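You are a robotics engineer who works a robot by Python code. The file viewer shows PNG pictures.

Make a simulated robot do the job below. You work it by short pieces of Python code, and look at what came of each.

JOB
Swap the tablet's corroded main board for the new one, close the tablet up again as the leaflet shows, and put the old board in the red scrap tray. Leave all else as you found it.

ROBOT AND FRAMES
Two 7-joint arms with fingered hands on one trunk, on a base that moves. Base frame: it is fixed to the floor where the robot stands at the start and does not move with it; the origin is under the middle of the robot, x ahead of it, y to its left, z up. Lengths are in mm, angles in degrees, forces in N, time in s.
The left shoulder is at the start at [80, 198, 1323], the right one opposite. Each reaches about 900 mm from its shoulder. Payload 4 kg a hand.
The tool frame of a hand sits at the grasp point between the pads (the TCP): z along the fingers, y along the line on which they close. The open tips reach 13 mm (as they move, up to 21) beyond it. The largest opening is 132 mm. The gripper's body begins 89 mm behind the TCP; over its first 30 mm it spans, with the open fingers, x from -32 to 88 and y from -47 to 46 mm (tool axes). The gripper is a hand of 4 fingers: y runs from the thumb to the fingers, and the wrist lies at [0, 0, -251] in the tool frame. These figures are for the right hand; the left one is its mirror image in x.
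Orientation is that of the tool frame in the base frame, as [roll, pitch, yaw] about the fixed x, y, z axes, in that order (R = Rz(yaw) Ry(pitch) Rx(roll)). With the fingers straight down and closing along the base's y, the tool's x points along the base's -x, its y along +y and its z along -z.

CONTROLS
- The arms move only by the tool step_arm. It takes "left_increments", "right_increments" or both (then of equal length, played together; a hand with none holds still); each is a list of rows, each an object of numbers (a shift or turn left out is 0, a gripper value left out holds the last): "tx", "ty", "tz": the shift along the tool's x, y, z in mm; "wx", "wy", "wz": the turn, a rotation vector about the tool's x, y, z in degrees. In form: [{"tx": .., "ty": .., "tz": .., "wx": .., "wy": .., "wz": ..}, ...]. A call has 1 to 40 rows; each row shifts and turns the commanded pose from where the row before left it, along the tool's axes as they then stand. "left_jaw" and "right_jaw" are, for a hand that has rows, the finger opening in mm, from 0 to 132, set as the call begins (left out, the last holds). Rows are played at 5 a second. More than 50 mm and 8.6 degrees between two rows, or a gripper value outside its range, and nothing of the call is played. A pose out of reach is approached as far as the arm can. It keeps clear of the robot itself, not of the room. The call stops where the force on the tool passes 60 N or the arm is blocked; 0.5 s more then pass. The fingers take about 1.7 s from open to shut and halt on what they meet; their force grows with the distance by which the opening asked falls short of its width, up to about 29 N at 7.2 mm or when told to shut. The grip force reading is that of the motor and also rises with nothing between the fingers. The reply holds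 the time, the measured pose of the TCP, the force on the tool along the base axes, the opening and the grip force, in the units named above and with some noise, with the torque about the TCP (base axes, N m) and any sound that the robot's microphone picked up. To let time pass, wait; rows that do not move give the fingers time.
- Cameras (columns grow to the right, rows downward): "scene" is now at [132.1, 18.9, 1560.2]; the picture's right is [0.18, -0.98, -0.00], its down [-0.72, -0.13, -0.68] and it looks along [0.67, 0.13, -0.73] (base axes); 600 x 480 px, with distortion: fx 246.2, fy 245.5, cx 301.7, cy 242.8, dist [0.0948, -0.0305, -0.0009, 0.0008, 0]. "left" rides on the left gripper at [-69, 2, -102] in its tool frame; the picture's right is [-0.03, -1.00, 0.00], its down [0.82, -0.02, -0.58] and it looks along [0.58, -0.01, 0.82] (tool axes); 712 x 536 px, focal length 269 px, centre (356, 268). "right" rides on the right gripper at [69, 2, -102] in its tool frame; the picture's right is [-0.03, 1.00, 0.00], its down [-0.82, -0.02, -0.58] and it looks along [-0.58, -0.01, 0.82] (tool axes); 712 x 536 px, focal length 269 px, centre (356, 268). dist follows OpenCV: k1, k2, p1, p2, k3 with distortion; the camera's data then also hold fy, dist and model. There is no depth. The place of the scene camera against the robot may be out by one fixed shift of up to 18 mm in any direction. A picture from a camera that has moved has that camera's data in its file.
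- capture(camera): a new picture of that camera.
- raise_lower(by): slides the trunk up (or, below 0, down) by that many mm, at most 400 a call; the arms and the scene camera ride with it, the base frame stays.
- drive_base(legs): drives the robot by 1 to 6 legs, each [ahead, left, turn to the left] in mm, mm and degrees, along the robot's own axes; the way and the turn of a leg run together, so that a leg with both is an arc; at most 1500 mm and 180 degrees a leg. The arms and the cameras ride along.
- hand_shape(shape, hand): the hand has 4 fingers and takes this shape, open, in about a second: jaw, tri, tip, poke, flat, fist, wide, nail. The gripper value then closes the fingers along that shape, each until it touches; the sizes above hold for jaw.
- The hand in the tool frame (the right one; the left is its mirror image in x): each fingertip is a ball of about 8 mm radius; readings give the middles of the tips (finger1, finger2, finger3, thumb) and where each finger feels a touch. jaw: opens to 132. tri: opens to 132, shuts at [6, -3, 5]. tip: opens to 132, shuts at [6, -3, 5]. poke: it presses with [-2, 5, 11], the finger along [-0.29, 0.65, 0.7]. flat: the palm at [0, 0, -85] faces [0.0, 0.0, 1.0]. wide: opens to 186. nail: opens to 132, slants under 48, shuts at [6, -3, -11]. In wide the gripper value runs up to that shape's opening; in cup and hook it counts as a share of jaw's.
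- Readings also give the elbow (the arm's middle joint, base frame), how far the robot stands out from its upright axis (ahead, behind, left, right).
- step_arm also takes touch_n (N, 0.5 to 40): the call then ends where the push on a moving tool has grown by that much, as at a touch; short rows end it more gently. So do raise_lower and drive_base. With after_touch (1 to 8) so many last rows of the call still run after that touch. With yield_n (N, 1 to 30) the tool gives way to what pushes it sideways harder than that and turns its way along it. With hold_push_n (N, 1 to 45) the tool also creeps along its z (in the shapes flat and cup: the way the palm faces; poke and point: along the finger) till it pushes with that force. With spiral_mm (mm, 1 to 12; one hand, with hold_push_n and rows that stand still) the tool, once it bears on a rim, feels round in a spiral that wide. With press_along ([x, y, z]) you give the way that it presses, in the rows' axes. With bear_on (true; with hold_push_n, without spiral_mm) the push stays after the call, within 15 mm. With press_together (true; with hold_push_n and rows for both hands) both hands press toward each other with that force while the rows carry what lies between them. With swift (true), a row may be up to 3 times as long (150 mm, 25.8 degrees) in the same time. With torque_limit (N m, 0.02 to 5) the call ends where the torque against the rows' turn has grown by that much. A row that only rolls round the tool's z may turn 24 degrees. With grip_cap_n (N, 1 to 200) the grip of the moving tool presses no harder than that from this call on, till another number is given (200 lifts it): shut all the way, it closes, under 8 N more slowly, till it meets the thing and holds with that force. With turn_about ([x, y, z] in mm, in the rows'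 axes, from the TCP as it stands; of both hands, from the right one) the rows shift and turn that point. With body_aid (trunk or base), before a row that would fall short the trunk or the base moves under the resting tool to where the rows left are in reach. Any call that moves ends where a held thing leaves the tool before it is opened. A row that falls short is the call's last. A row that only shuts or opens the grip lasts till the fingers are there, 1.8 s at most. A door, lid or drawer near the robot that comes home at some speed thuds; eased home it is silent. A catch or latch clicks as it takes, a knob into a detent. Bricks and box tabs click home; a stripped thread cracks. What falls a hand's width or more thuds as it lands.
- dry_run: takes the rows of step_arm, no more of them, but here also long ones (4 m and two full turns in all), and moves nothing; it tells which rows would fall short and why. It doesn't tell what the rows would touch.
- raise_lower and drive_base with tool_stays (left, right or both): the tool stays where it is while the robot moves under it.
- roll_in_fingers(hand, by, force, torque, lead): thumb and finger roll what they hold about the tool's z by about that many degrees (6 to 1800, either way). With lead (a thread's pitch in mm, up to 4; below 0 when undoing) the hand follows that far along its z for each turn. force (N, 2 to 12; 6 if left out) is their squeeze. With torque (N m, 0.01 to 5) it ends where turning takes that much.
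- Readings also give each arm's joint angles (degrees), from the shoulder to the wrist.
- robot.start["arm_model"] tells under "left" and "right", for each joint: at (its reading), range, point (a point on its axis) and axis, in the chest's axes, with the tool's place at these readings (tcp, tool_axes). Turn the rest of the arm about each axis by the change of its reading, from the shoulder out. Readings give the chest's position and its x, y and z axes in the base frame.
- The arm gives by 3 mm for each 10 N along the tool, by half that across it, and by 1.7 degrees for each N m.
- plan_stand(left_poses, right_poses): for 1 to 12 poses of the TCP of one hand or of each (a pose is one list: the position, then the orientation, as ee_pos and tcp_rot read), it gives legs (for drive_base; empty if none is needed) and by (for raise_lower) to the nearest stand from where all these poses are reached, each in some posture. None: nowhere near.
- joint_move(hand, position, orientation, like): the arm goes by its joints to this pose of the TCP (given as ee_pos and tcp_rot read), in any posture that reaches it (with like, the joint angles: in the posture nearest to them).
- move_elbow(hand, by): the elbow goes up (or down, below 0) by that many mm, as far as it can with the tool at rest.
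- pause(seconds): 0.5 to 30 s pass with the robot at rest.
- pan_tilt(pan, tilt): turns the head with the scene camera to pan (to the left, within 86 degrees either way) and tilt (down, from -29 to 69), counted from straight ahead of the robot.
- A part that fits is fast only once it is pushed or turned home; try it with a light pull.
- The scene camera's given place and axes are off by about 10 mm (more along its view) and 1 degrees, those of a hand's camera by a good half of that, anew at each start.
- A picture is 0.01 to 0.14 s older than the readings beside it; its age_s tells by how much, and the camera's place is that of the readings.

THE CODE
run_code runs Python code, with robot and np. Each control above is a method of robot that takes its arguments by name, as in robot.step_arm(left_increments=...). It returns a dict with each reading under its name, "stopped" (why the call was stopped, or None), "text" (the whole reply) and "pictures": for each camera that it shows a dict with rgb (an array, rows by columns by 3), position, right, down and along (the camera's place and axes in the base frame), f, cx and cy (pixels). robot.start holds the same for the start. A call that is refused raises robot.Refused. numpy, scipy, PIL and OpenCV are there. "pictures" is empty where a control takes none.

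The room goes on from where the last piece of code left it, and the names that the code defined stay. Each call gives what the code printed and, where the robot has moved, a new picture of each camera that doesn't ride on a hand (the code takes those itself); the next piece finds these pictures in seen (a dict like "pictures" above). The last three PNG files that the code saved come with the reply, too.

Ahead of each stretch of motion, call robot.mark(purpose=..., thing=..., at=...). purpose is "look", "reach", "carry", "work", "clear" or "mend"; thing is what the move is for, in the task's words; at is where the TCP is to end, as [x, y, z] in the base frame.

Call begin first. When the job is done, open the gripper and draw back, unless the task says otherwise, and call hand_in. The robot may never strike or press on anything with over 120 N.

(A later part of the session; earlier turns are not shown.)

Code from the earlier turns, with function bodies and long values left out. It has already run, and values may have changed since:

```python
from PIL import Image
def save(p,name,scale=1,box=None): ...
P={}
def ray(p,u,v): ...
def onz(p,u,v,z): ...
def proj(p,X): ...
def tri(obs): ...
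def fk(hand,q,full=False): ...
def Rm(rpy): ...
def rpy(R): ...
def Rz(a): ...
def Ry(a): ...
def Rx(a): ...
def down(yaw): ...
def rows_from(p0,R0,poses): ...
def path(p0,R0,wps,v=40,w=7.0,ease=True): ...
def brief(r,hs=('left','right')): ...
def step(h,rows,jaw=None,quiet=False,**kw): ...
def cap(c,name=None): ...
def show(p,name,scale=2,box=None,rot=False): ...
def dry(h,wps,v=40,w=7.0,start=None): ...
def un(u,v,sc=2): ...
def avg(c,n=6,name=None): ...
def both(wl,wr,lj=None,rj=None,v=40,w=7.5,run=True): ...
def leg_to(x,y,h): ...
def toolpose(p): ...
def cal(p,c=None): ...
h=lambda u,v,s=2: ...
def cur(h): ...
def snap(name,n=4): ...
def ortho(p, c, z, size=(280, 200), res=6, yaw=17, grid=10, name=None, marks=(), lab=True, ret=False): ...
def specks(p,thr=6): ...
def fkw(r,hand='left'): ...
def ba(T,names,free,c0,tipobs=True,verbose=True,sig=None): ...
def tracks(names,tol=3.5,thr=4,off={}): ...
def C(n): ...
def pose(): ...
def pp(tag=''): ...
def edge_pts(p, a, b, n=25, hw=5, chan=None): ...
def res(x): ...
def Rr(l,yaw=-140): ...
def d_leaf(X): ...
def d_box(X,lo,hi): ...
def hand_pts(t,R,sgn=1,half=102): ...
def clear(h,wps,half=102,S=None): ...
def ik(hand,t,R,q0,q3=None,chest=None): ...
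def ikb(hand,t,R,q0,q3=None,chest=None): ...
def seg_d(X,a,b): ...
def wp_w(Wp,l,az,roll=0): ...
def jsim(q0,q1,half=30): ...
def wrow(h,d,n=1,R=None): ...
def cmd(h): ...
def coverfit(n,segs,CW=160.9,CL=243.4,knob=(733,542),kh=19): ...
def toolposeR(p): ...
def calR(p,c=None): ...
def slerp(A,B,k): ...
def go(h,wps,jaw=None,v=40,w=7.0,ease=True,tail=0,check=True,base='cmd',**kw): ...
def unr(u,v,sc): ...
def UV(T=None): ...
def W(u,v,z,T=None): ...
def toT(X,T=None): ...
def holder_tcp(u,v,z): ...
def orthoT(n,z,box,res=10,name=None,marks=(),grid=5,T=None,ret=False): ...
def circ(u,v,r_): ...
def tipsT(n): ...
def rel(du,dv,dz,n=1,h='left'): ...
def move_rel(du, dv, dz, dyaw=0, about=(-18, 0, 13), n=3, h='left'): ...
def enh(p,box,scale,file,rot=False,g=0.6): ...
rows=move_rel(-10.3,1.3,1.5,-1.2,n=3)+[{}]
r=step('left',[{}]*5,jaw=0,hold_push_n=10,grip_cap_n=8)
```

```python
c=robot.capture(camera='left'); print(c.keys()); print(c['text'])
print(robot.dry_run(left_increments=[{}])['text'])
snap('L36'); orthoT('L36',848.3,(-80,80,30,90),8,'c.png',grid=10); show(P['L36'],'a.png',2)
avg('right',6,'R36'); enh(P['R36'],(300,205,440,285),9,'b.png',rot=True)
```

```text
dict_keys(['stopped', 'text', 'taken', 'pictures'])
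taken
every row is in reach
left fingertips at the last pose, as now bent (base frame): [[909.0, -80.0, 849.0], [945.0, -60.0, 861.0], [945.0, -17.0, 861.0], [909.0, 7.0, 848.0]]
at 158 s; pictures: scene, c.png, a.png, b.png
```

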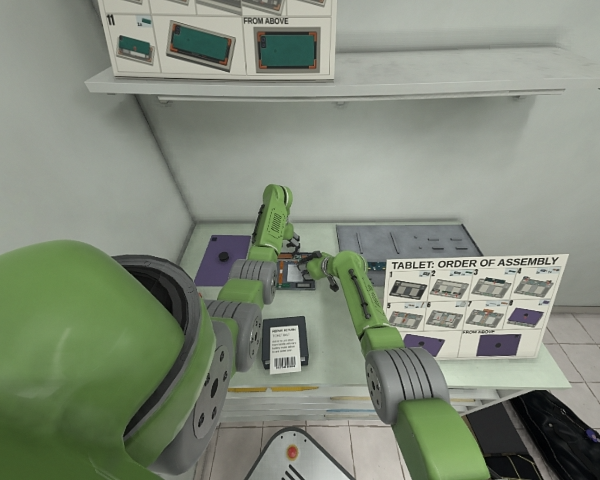

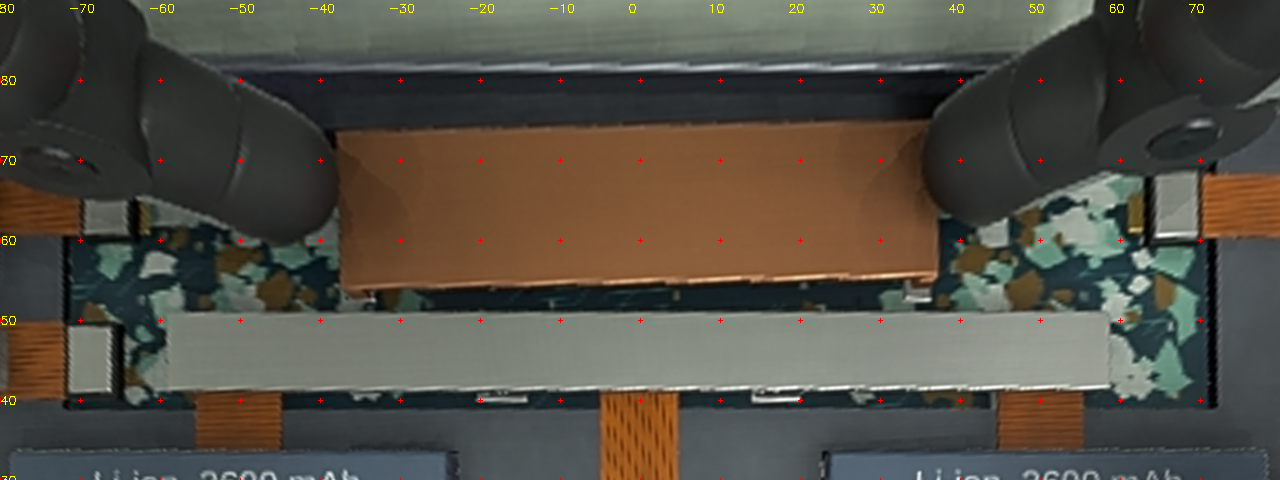

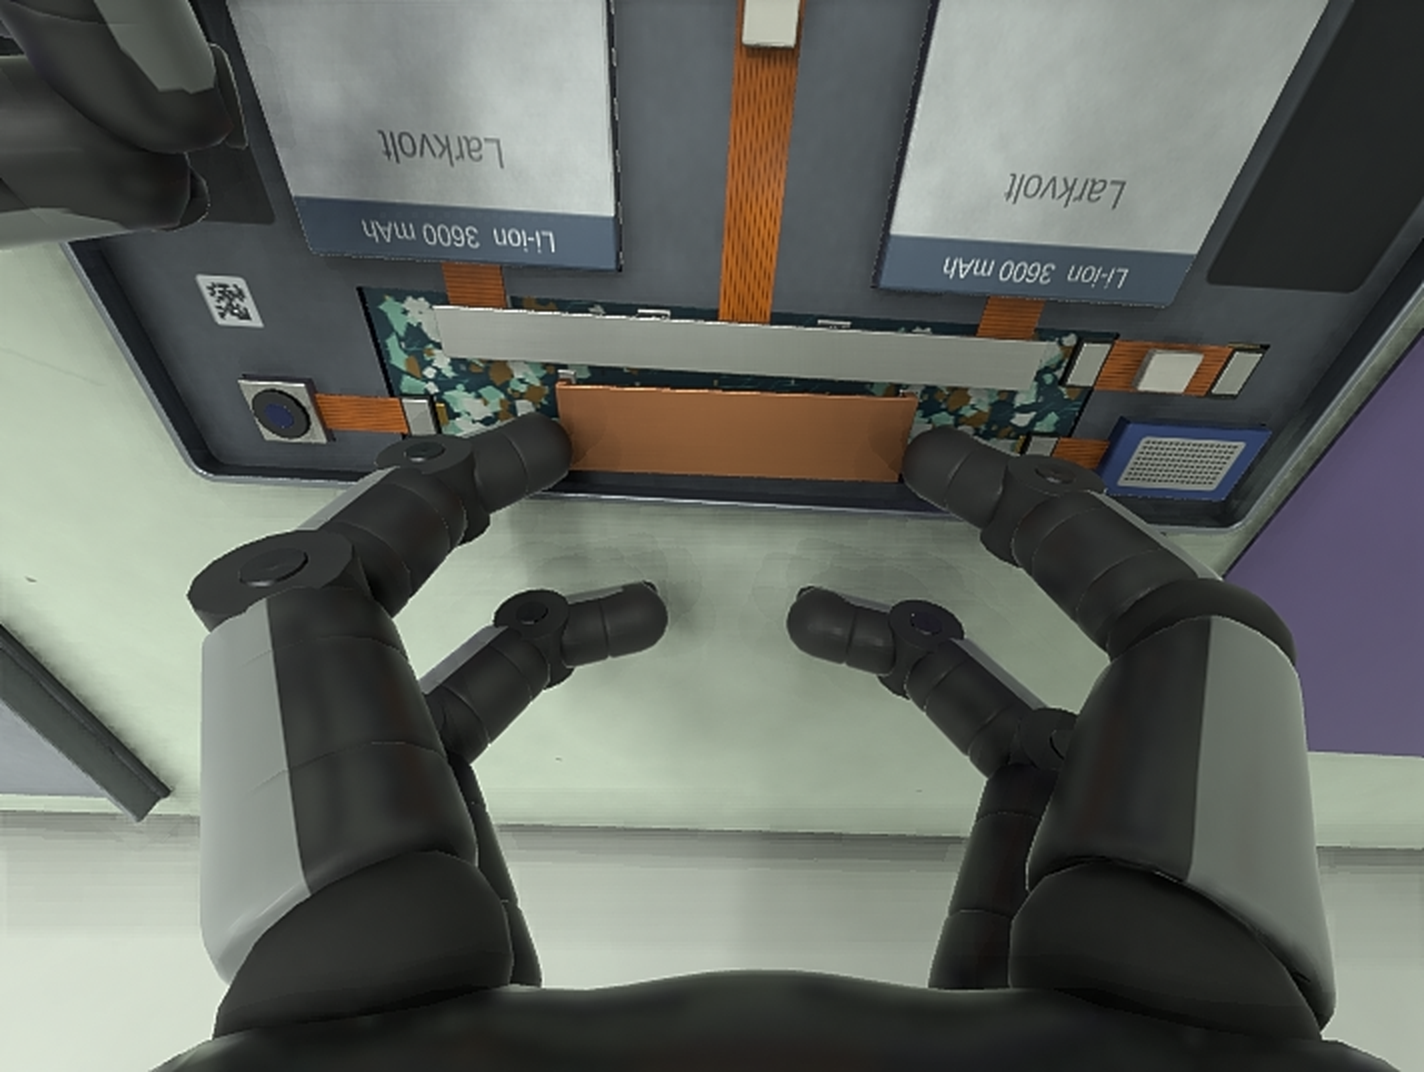

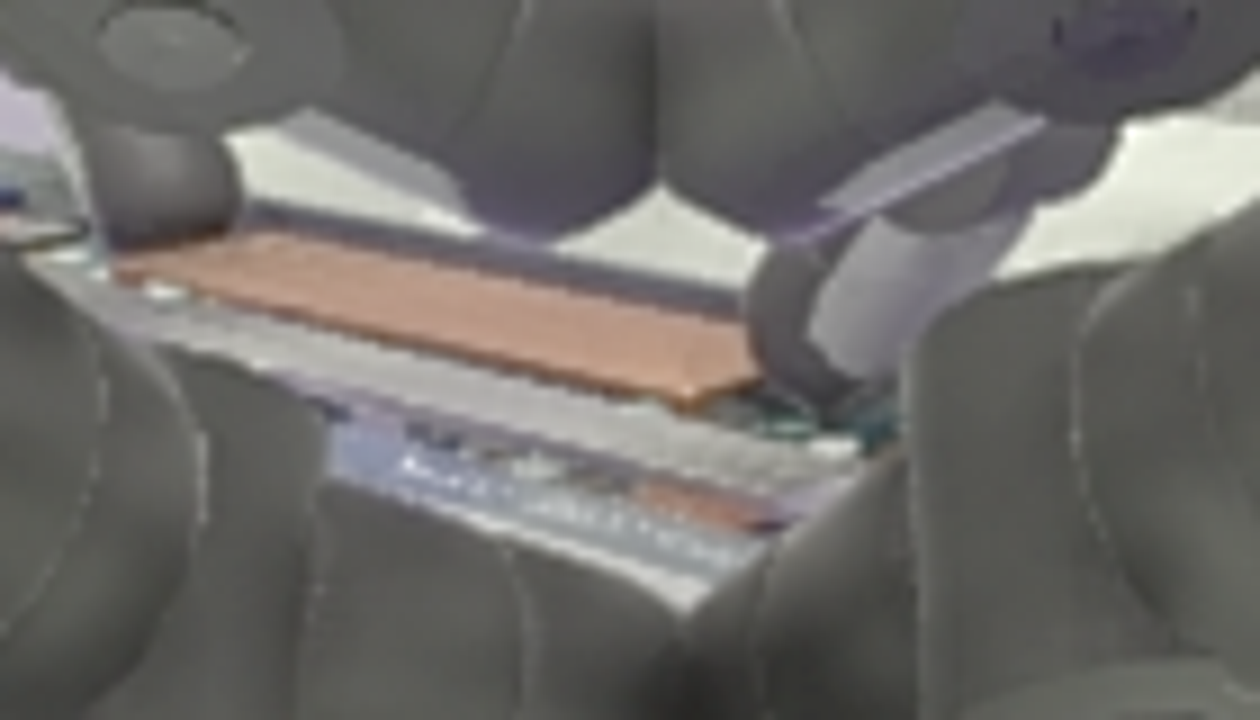

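```python
robot.mark(purpose="mend",thing="copper plate",at=[924.3,-37,854])
print(cmd('left'),cur('left')[0])
r=step('left',rel(0,-0.5,5,1)+move_rel(0.3,-2.7,0,-1.2,n=2),jaw=68); print(r['left_fingertips'],r.get('left_touch'))
snap('L37'); print(tipsT('L37'))
orthoT('L37',848.3,(-80,80,30,90),8,'c.png',grid=10)
```

```text
[927.23 -37.39 850.17] [929.11 -37.58 853.9 ]
left pos [925.9, -38.3, 860.0] rot [179.5, -0.2, -1.7] F [2.7, 2.9, 7.4] T [-0.26, 0.11, 0.04] w 67.2 gf 0.1 q [30.8, 34.4, 15.5, 48.3, 139.2, 120.9, 54.0] elbow [620.6, 3.3, 1103.4]
t 159.6 stopped None ["left joints allow a turn about the tool's z of: [230.0, -120.0]"]
[[-17.8, 38.0, 3.4], [18.4, 41.6, 1.7], [18.2, -41.5, 2.1], [-18.8, -40.6, 3.2]] [[-19.9, 37.4, 12.6], None, None, None]
[[ 36.63  65.19 856.74]
 [ 39.89 101.42 858.64]
 [-43.2  100.49 857.33]
 [-41.96  63.5  856.07]]
at 160 s; pictures: scene, c.png
```

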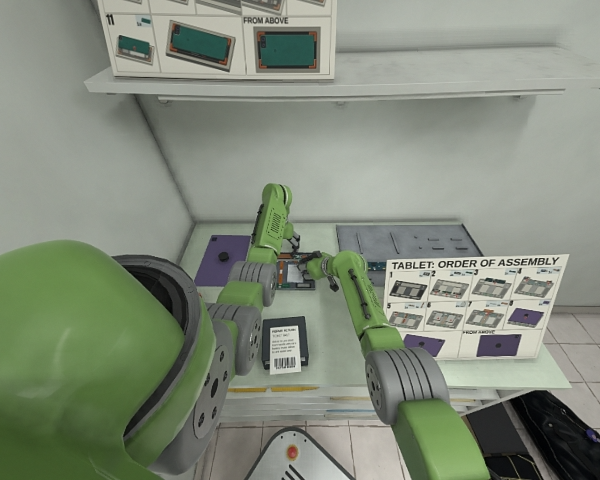

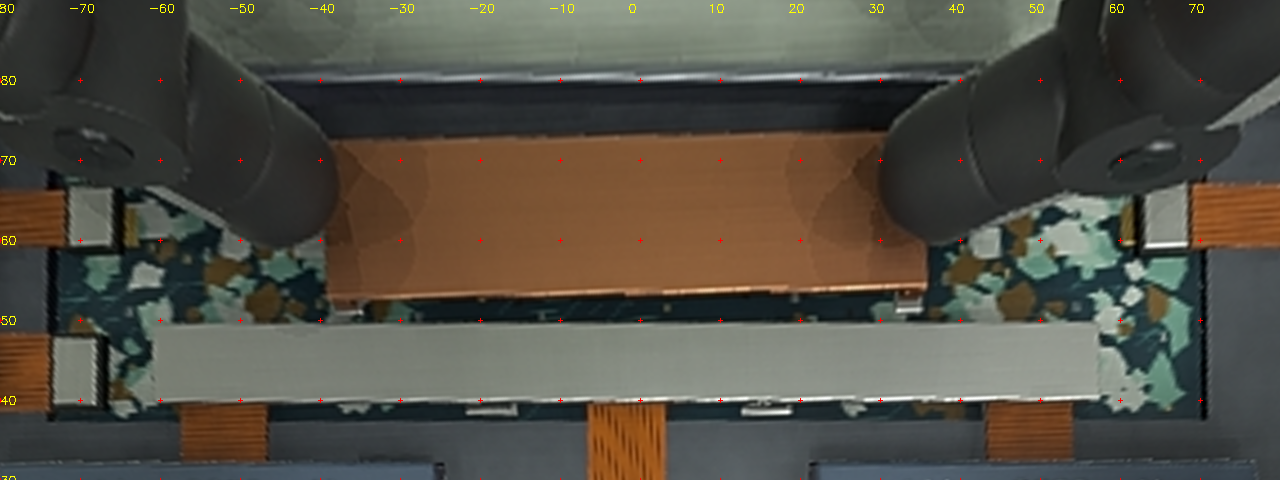

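```python
r=step('left',rel(-0.5,-1.0,3,1)+[{}]); print(r['left_fingertips'],r.get('left_touch'))
snap('L38'); print(tipsT('L38'), cmd('left'))
orthoT('L38',848.3,(-80,80,30,90),8,'c.png',grid=10)
```

```text
left pos [922.6, -37.0, 857.2] rot [179.7, -0.1, -1.7] F [0.4, 0.3, -0.9] T [0.01, 0.01, 0.03] w 67.5 gf 0.0 q [30.7, 33.3, 16.0, 49.0, 138.5, 121.5, 53.6] elbow [614.5, 4.5, 1101.8]
t 160.5 stopped None ["left joints allow a turn about the tool's z of: [230.0, -120.0]"]
[[-17.2, 43.5, 2.7], [18.4, 41.6, 1.7], [18.2, -41.5, 2.1], [-18.7, -42.4, 2.5]] None
[[ 42.65  62.38 854.6 ]
 [ 40.52  97.96 855.62]
 [-42.58  97.22 854.7 ]
 [-43.23  60.32 854.27]] [922.08 -37.43 857.5 ]
at 160 s; pictures: scene, c.png
```

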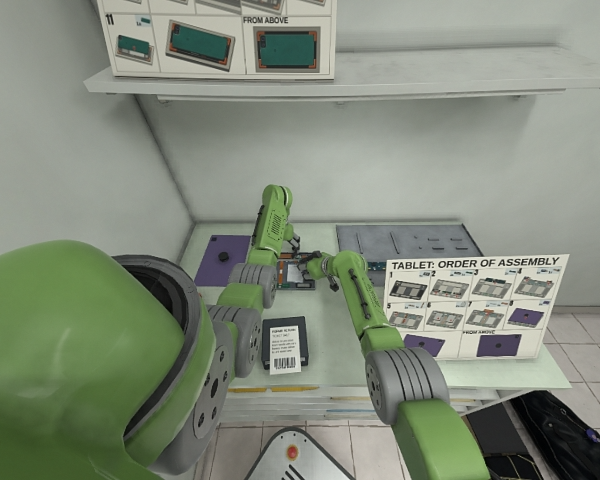

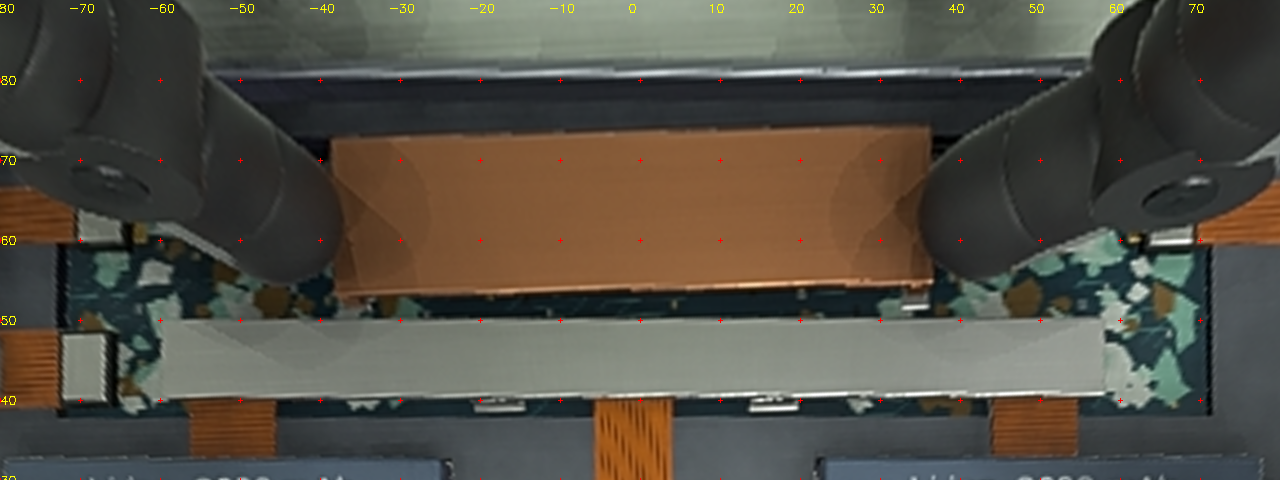

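```python
robot.mark(purpose="reach",thing="copper plate",at=[924.3,-37,854])
r=step('left',rel(-0.6,1.6,0,1)+[{}]*5,hold_push_n=9); print(r['left_fingertips'],r.get('left_touch'))
r=step('left',[{}]*7,jaw=38,hold_push_n=9,grip_cap_n=8); print(r['left_fingertips'],r.get('left_touch'))
snap('L39'); print(tipsT('L39')); enh(P['L39'],(230,160,510,300),4,'a.png',g=0.8)
avg('right',6,'R39'); enh(P['R39'],(300,205,440,285),9,'b.png',rot=True)
```

```text
left pos [923.7, -37.3, 854.4] rot [179.7, -0.2, -1.7] F [-2.2, 0.6, 8.8] T [-0.05, 0.17, -0.02] w 67.4 gf 0.1 q [30.8, 34.8, 14.7, 47.7, 139.5, 119.9, 54.5] elbow [618.5, 1.5, 1100.5]
t 162.1 stopped None ["left joints allow a turn about the tool's z of: [230.0, -120.0]"]
[[-17.5, 43.2, 2.1], [18.4, 41.6, 1.7], [18.2, -41.5, 2.1], [-18.8, -43.0, 1.7]] [[-18.9, 40.7, 9.7], None, None, [-17.5, -42.2, 8.4]]
left pos [924.6, -37.2, 852.7] rot [179.7, -0.3, -1.7] F [1.4, -0.1, 8.3] T [-0.09, 0.14, 0.0] w 48.6 gf 8.0 q [30.8, 34.8, 14.5, 47.7, 139.8, 119.4, 54.7] elbow [618.5, 1.5, 1100.5]
t 164.0 stopped None ["left joints allow a turn about the tool's z of: [230.0, -110.0]"]
[[-18.4, 37.9, -2.1], [17.5, 26.5, -7.7], [17.0, -26.5, -8.1], [-18.1, -36.5, -1.9]] [[-20.1, 36.9, 5.9], None, None, [-16.5, -36.5, 5.2]]
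[[ 37.23  64.   855.99]
 [ 25.49  99.8  861.54]
 [-27.5   98.87 861.56]
 [-37.17  63.69 855.27]]
at 164 s; pictures: scene, a.png, b.png
```

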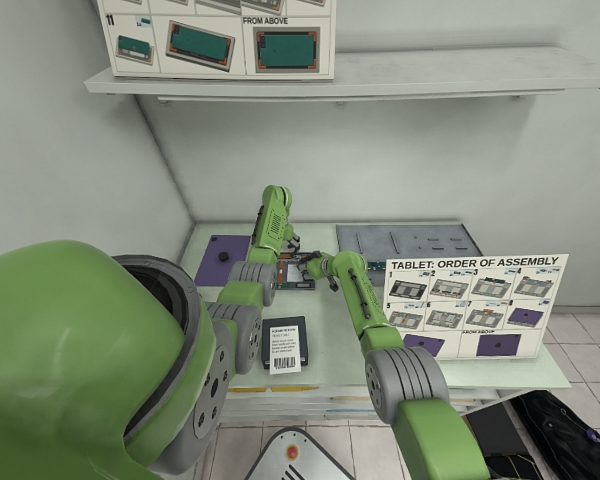

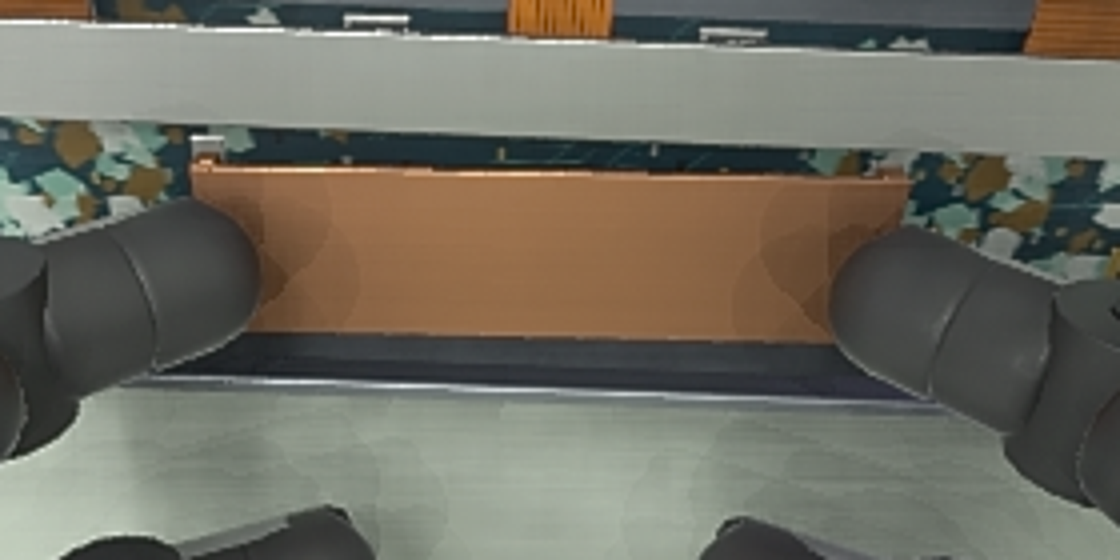

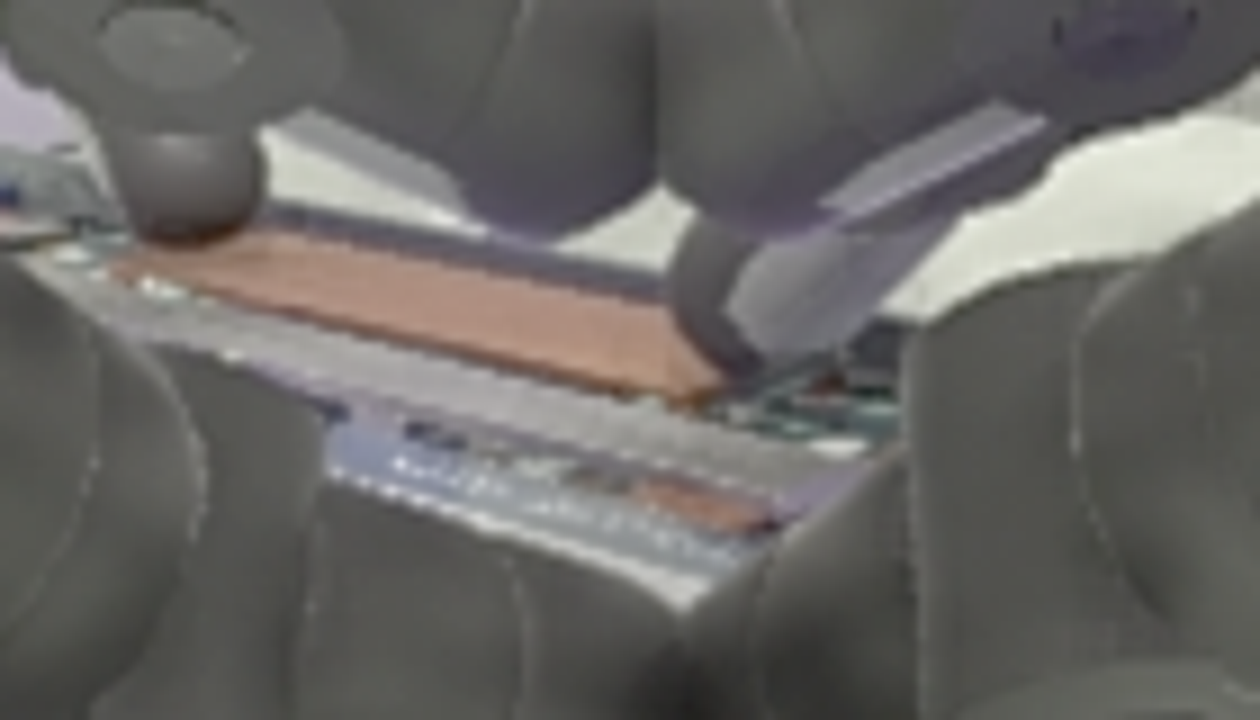

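```python
robot.mark(purpose="work",thing="copper plate",at=[924.5,-37,857])
r=step('left',rel(0,0,3,2)+rel(0,0,3,2)+[{}]*4); print(r['left_fingertips'],r.get('left_touch'))
snap('L40'); print(tipsT('L40')); enh(P['L40'],(230,160,510,300),4,'a.png',g=0.8)
avg('right',6,'R40'); enh(P['R40'],(300,205,440,285),9,'b.png',rot=True)
```

```text
left pos [923.7, -34.3, 854.7] rot [179.7, -0.2, -1.7] F [-1.2, -0.2, -0.7] T [0.03, 0.01, 0.05] w 43.8 gf 8.2 q [31.0, 33.9, 15.3, 48.5, 139.1, 120.4, 54.0] elbow [614.5, 4.6, 1101.7]
t 165.8 stopped None ["left joints allow a turn about the tool's z of: [230.0, -120.0]", 'heard: pop']
[[-17.7, 41.1, -7.8], [18.0, 20.3, -13.9], [17.8, -19.9, -14.0], [-18.0, -35.9, -9.2]] [[-20.4, 41.4, -0.4], None, None, [-14.8, -34.1, -1.5]]
[[ 37.79  64.08 863.46]
 [ 16.66  99.6  869.49]
 [-23.54  99.06 869.39]
 [-39.21  63.13 864.47]]
at 166 s; pictures: scene, a.png, b.png
```

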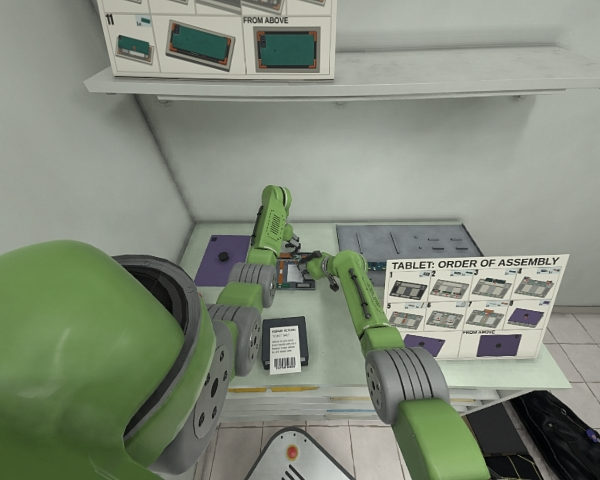

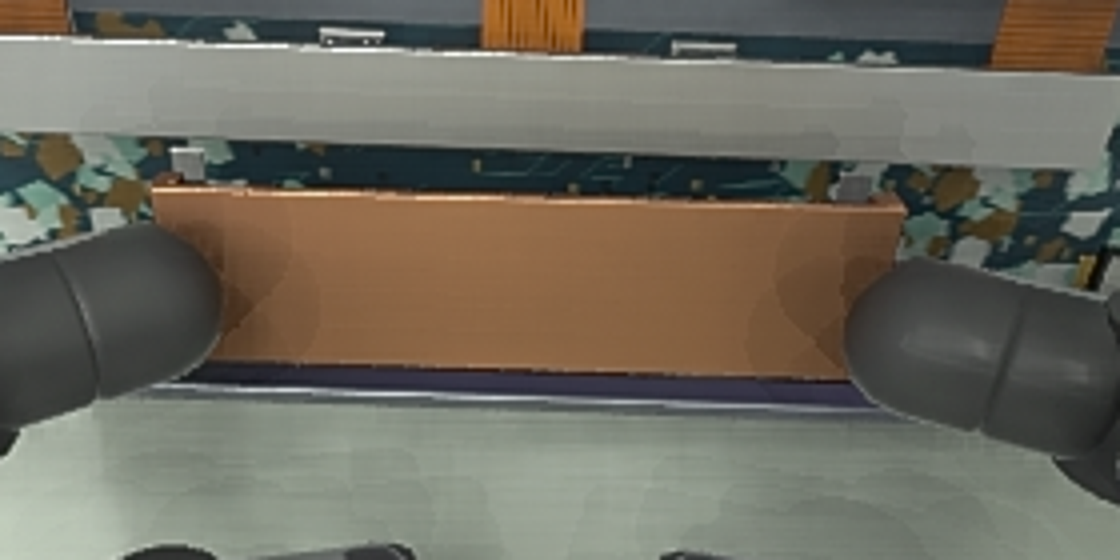

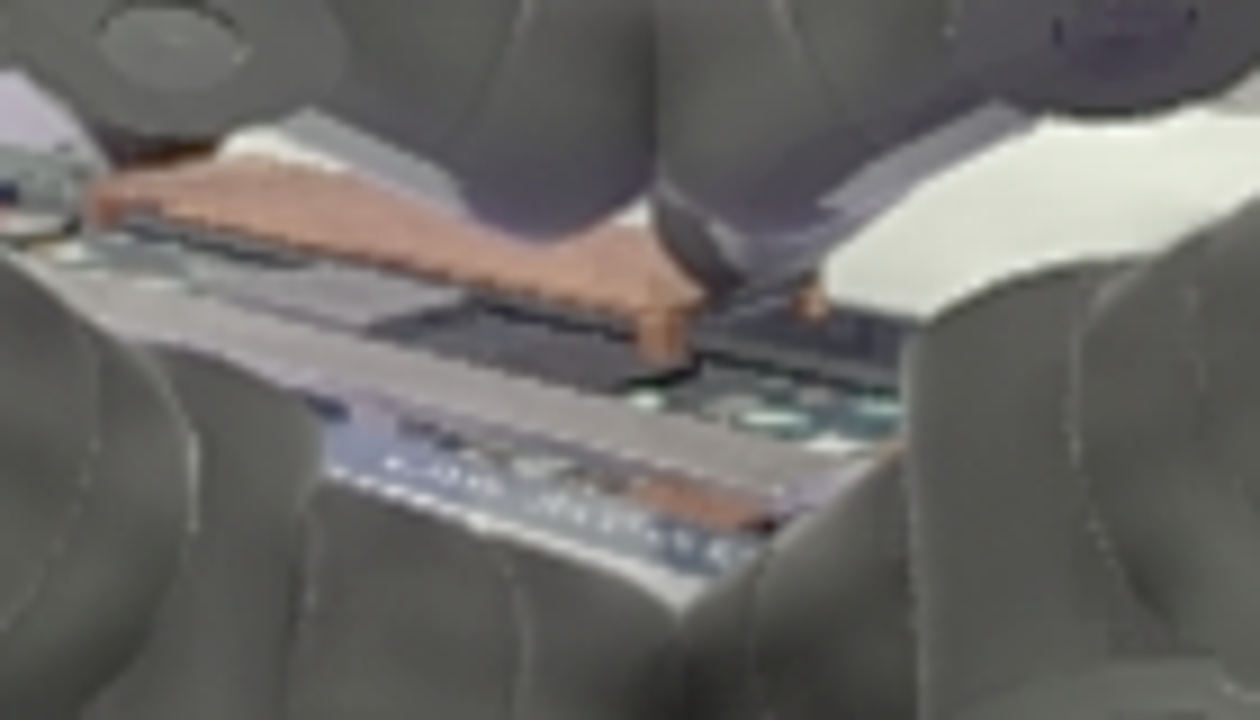

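```python
P['plate_held']=P['L40']
robot.mark(purpose="carry",thing="copper plate",at=[638,118,843])
p0=cmd('left'); print(p0)
r=go('left',[(p0+[-8,12,9],None),((850,50,868),None),((730,105,862),None),((645,118,851),None),((638,118,847),None)],v=32,tail=0)
print(r['left_fingertips'],r.get('left_touch'))
if not r['stopped']:
    r=step('left',rel(0,0,-8,4),touch_n=1.5); print(r['left_fingertips'],r.get('left_touch'))
snap('L41'); show(P['L41'],'a.png',2)
```

```text
[923.53 -36.16 854.02]
left pos [867.2, 36.7, 868.9] rot [179.7, -0.4, -1.8] F [1.0, -0.1, -0.1] T [0.01, -0.05, -0.03] w 34.7 gf 0.0 q [38.5, 15.1, 29.1, 62.7, 130.0, 135.1, 37.2] elbow [559.2, 35.6, 1066.5]
t 167.3 stopped stopped in row 6 (left hand): the held thing left the tool; the commanded pose is now the measured one ["left joints allow a turn about the tool's z of: [220.0, -140.0]", 'stopped in row 6 (left hand): the held thing left the tool; the commanded pose is now the measured one']
[[-17.2, 25.6, -11.4], [18.3, 26.0, -11.5], [17.7, -25.5, -10.9], [-18.1, -27.8, -11.3]] None
at 167 s; pictures: scene, a.png
```

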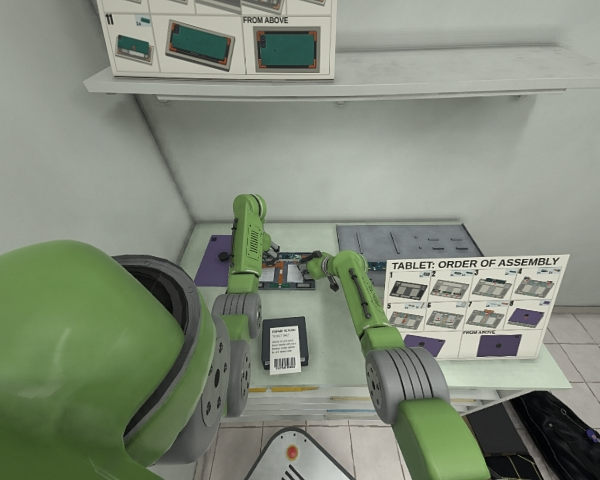

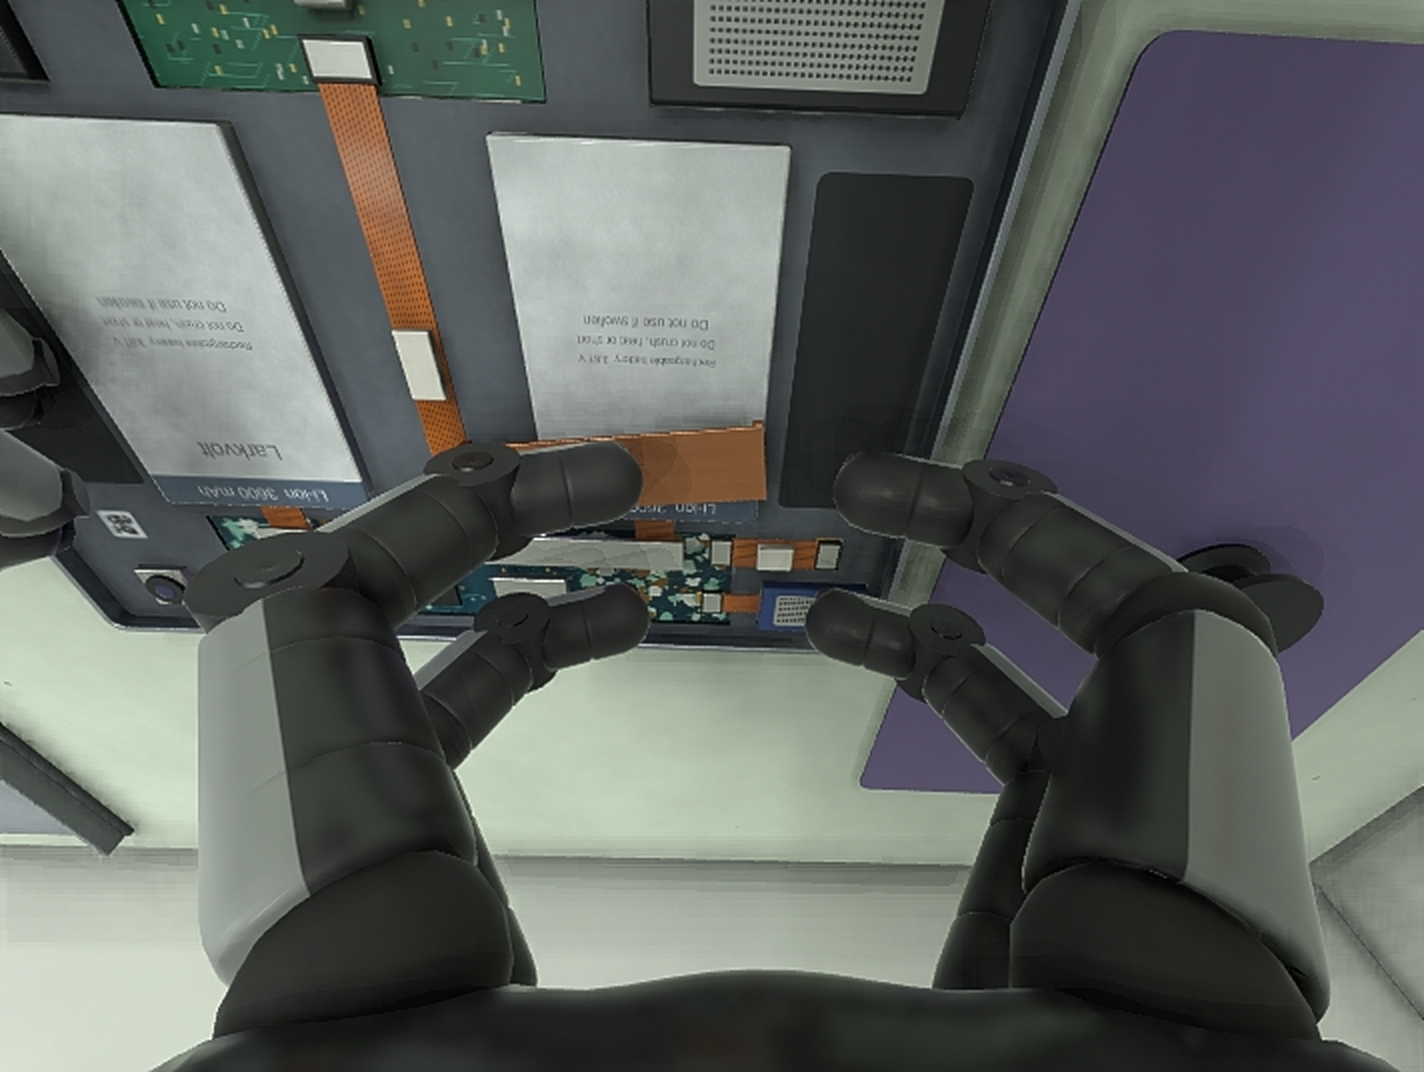

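```python
orthoT('L41',851,(-100,20,-20,80),10,'c.png',grid=10)
print(tipsT('L41'))
avg('right',6,'R41'); enh(P['R41'],(280,170,460,300),7,'b.png',rot=True)
```

```text
[[-46.56   5.13 879.14]
 [-46.48  40.63 879.49]
 [-97.96  39.58 878.52]
 [-99.95   3.76 878.65]]
at 167 s; pictures: c.png, b.png
```

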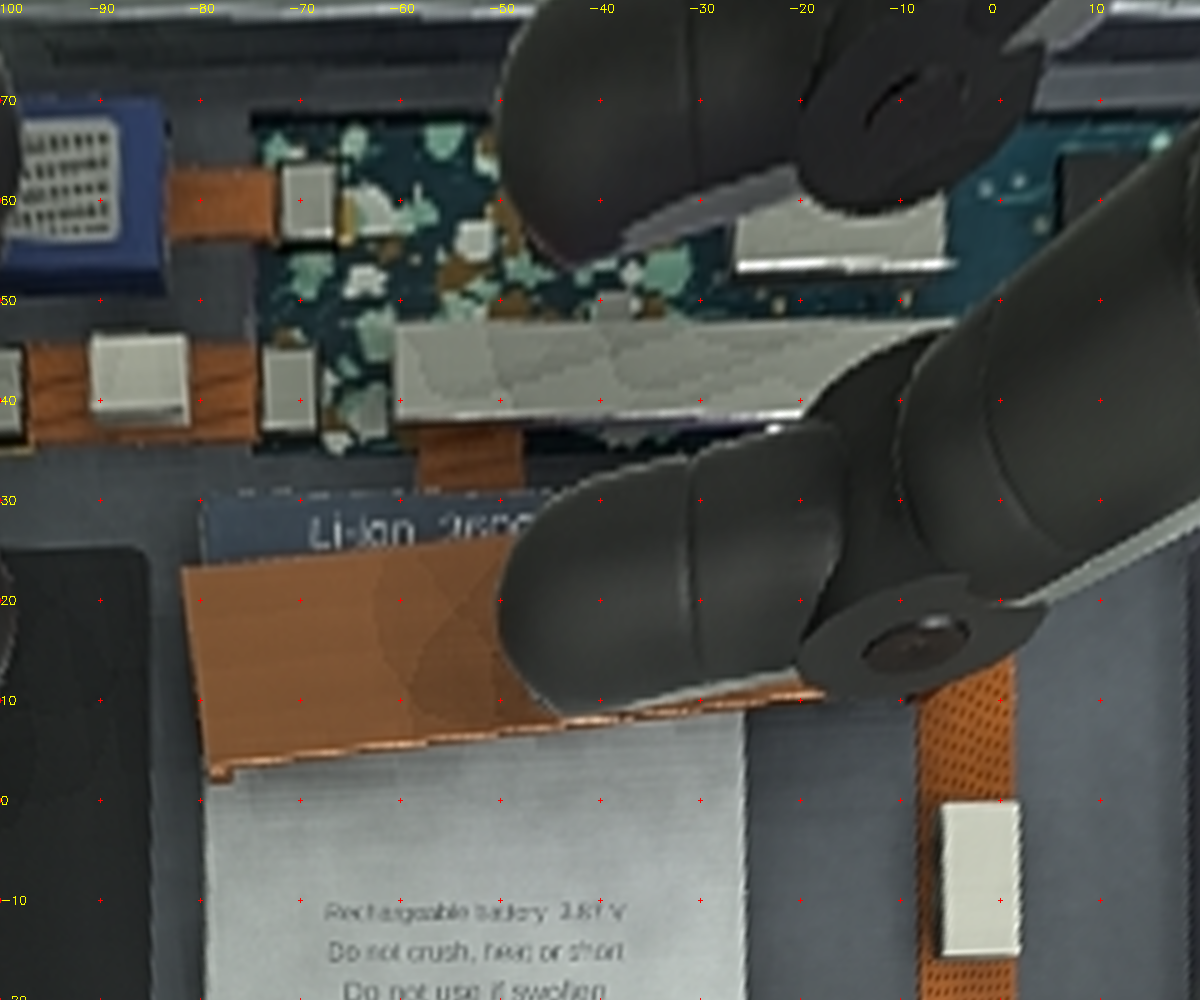

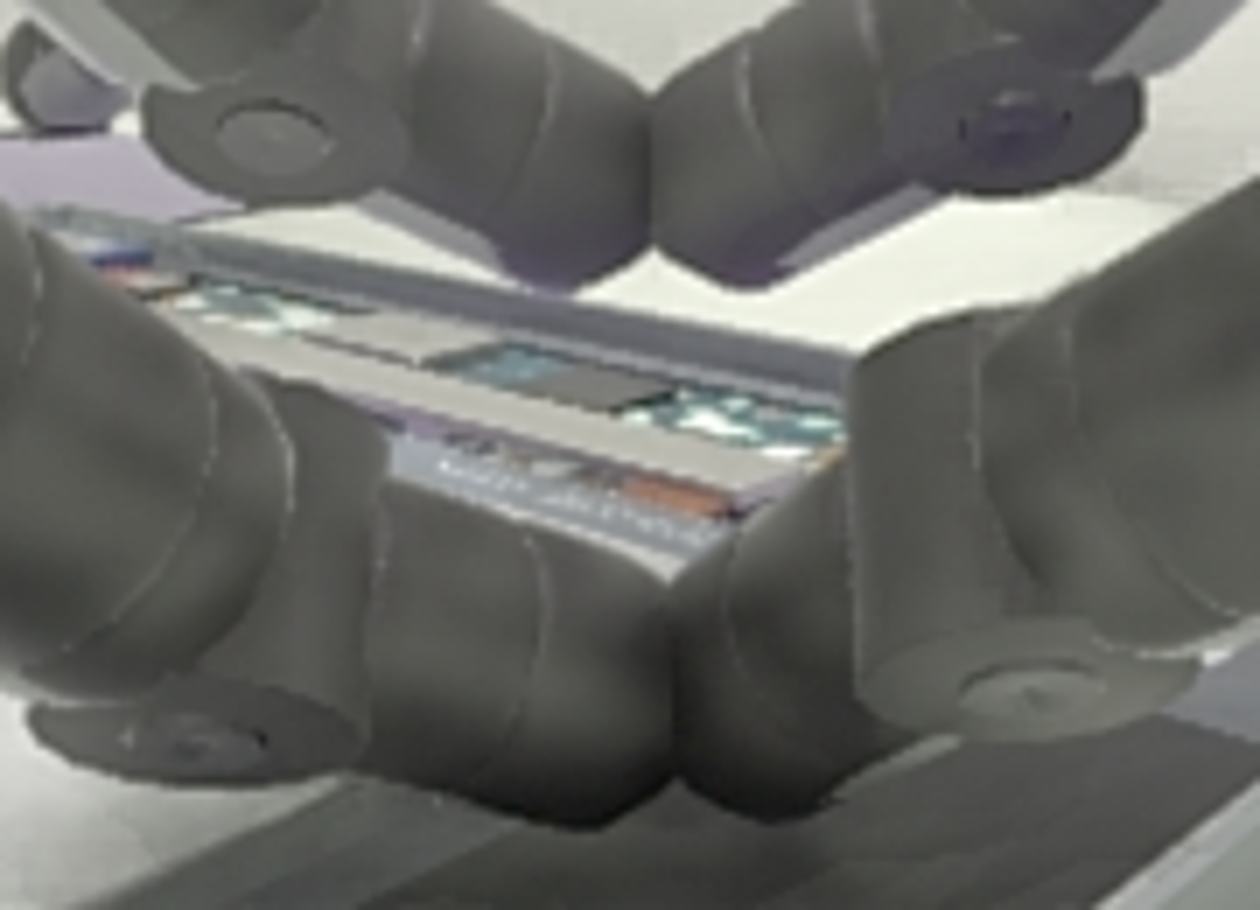

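```python
T=W(-45,17.5,862)
robot.mark(purpose="mend",thing="copper plate",at=list(W(-45,17.5,846)))
r=go('left',[(T,down(-85.4))],jaw=31,w=8.4,tail=1,grip_cap_n=200)
snap('L42'); print(tipsT('L42')); show(P['L42'],'a.png',2)
orthoT('L42',850.5,(-100,20,-20,80),10,'c.png',grid=10)
```

```text
left pos [862.2, 9.9, 862.3] rot [-179.7, -0.3, -85.5] F [0.0, 0.5, 0.2] T [0.02, 0.0, -0.04] w 29.9 gf 0.0 q [35.3, 10.4, 38.9, 54.8, 133.1, 130.3, -40.0] elbow [554.5, 20.8, 1075.2]
t 170.2 stopped None ["left joints allow a turn about the tool's z of: [140.0, -220.0]"]
[[-60.89  -6.56 872.86]
 [-25.12  -2.57 873.39]
 [-30.59  43.91 873.81]
 [-66.92  40.36 872.88]]
at 170 s; pictures: scene, a.png, c.png
```

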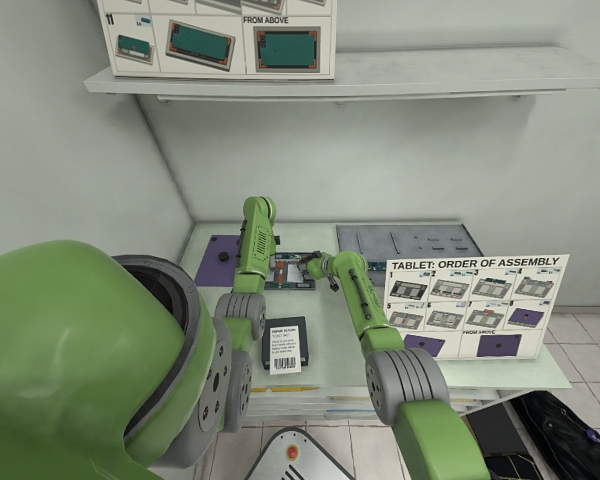

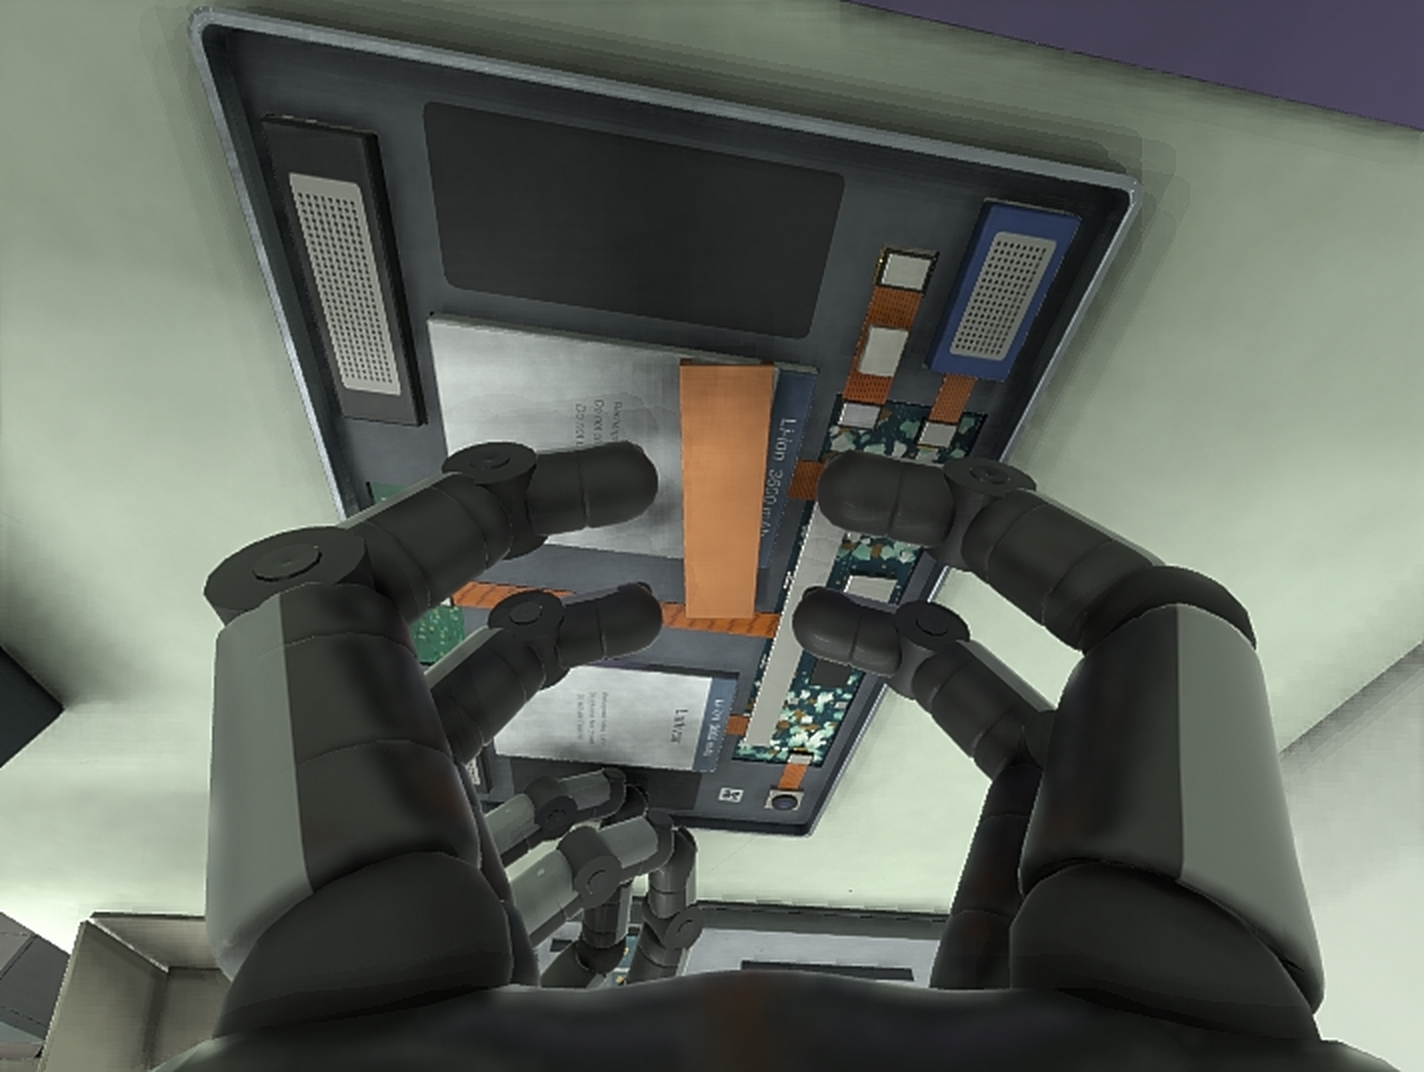

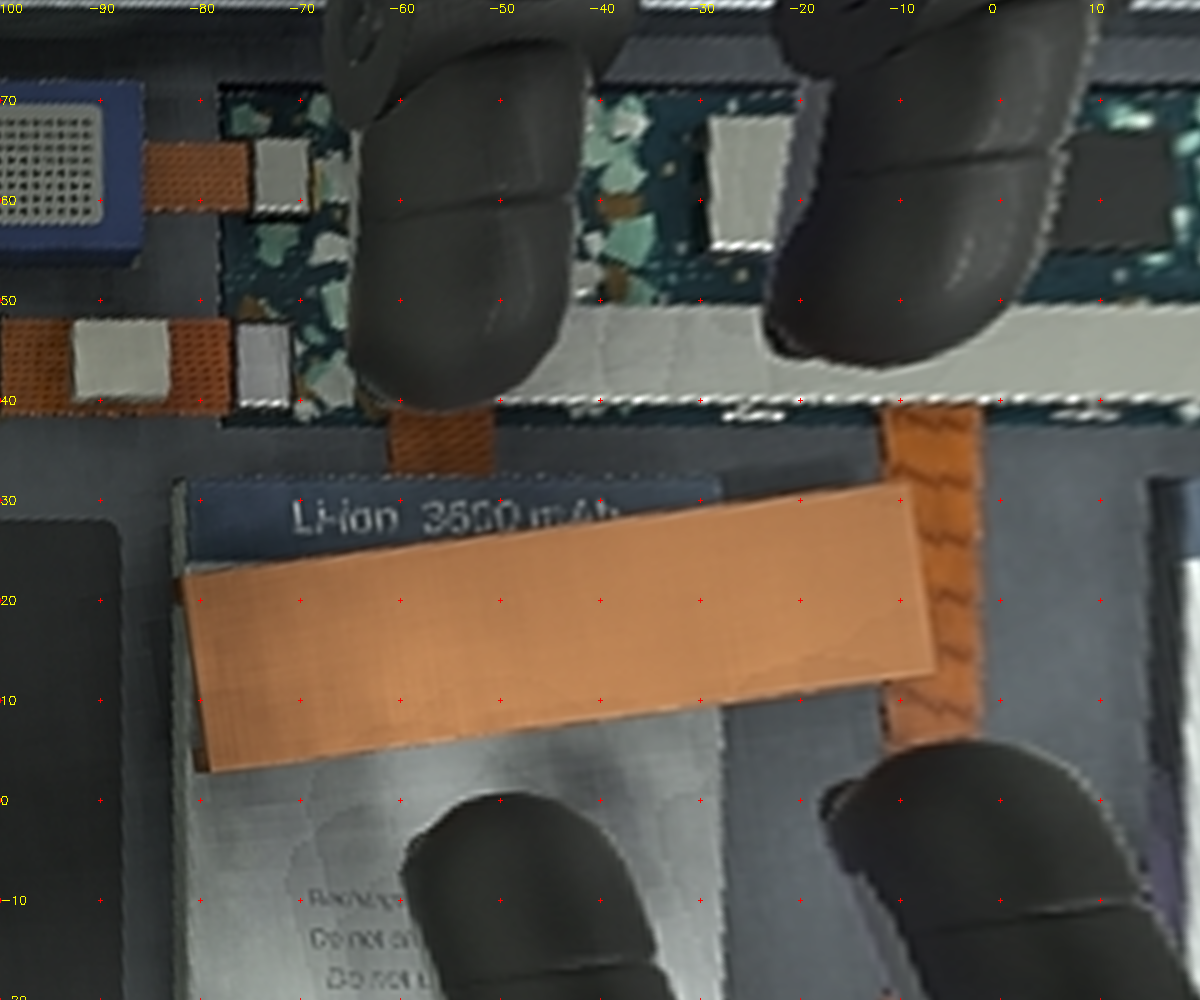

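```python
robot.mark(purpose="reach",thing="copper plate",at=list(W(-47,17,846)))
r=step('left',rel(-1,-1.5,-12,2))
r=step('left',[{}]*4,hold_push_n=3.5); print(r['left_fingertips'],r.get('left_touch'))
r=step('left',[{}]*6,jaw=0,hold_push_n=3,grip_cap_n=6); print(r['left_fingertips'],r.get('left_touch'))
snap('L43'); print(tipsT('L43')); show(P['L43'],'a.png',2)
```

```text
left pos [861.4, 11.0, 851.3] rot [-179.7, -0.3, -85.3] F [-0.4, -0.4, 0.5] T [-0.03, -0.01, 0.03] w 29.9 gf 0.1 q [35.3, 10.4, 37.4, 55.1, 134.4, 128.2, -38.6] elbow [551.0, 26.3, 1072.6]
t 170.8 stopped None ["left joints allow a turn about the tool's z of: [140.0, -210.0]"]
left pos [862.1, 10.4, 845.6] rot [-179.7, -0.3, -85.3] F [0.2, -0.7, -0.4] T [0.01, 0.03, 0.01] w 29.9 gf 0.1 q [35.4, 10.6, 36.3, 55.0, 135.2, 126.9, -37.8] elbow [554.9, 22.5, 1070.8]
t 172.0 stopped None ["left joints allow a turn about the tool's z of: [140.0, -210.0]"]
[[-17.6, 23.1, -10.9], [18.4, 23.4, -11.3], [18.5, -23.4, -11.4], [-18.0, -24.2, -10.6]] None
left pos [861.9, 10.6, 846.1] rot [-179.6, -0.2, -85.4] F [-0.4, -1.3, 3.0] T [0.09, 0.05, -0.02] w 15.4 gf 5.0 q [35.3, 10.9, 36.2, 54.9, 135.2, 126.7, -37.6] elbow [554.6, 23.9, 1071.6]
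t 174.8 stopped None ["left joints allow a turn about the tool's z of: [140.0, -210.0]"]
[[-16.9, 14.0, -11.9], [17.9, 14.4, -11.0], [17.6, -15.6, -11.1], [-17.6, -16.3, -11.7]] [[-18.4, 9.3, -6.6], [22.1, 10.2, -3.6], [20.0, -9.9, -4.0], [-16.5, -11.3, -6.4]]
[[-60.76   1.56 857.6 ]
 [-26.17   5.39 856.82]
 [-30.1   35.13 857.15]
 [-65.13  31.55 857.63]]
at 175 s; pictures: scene, a.png
```

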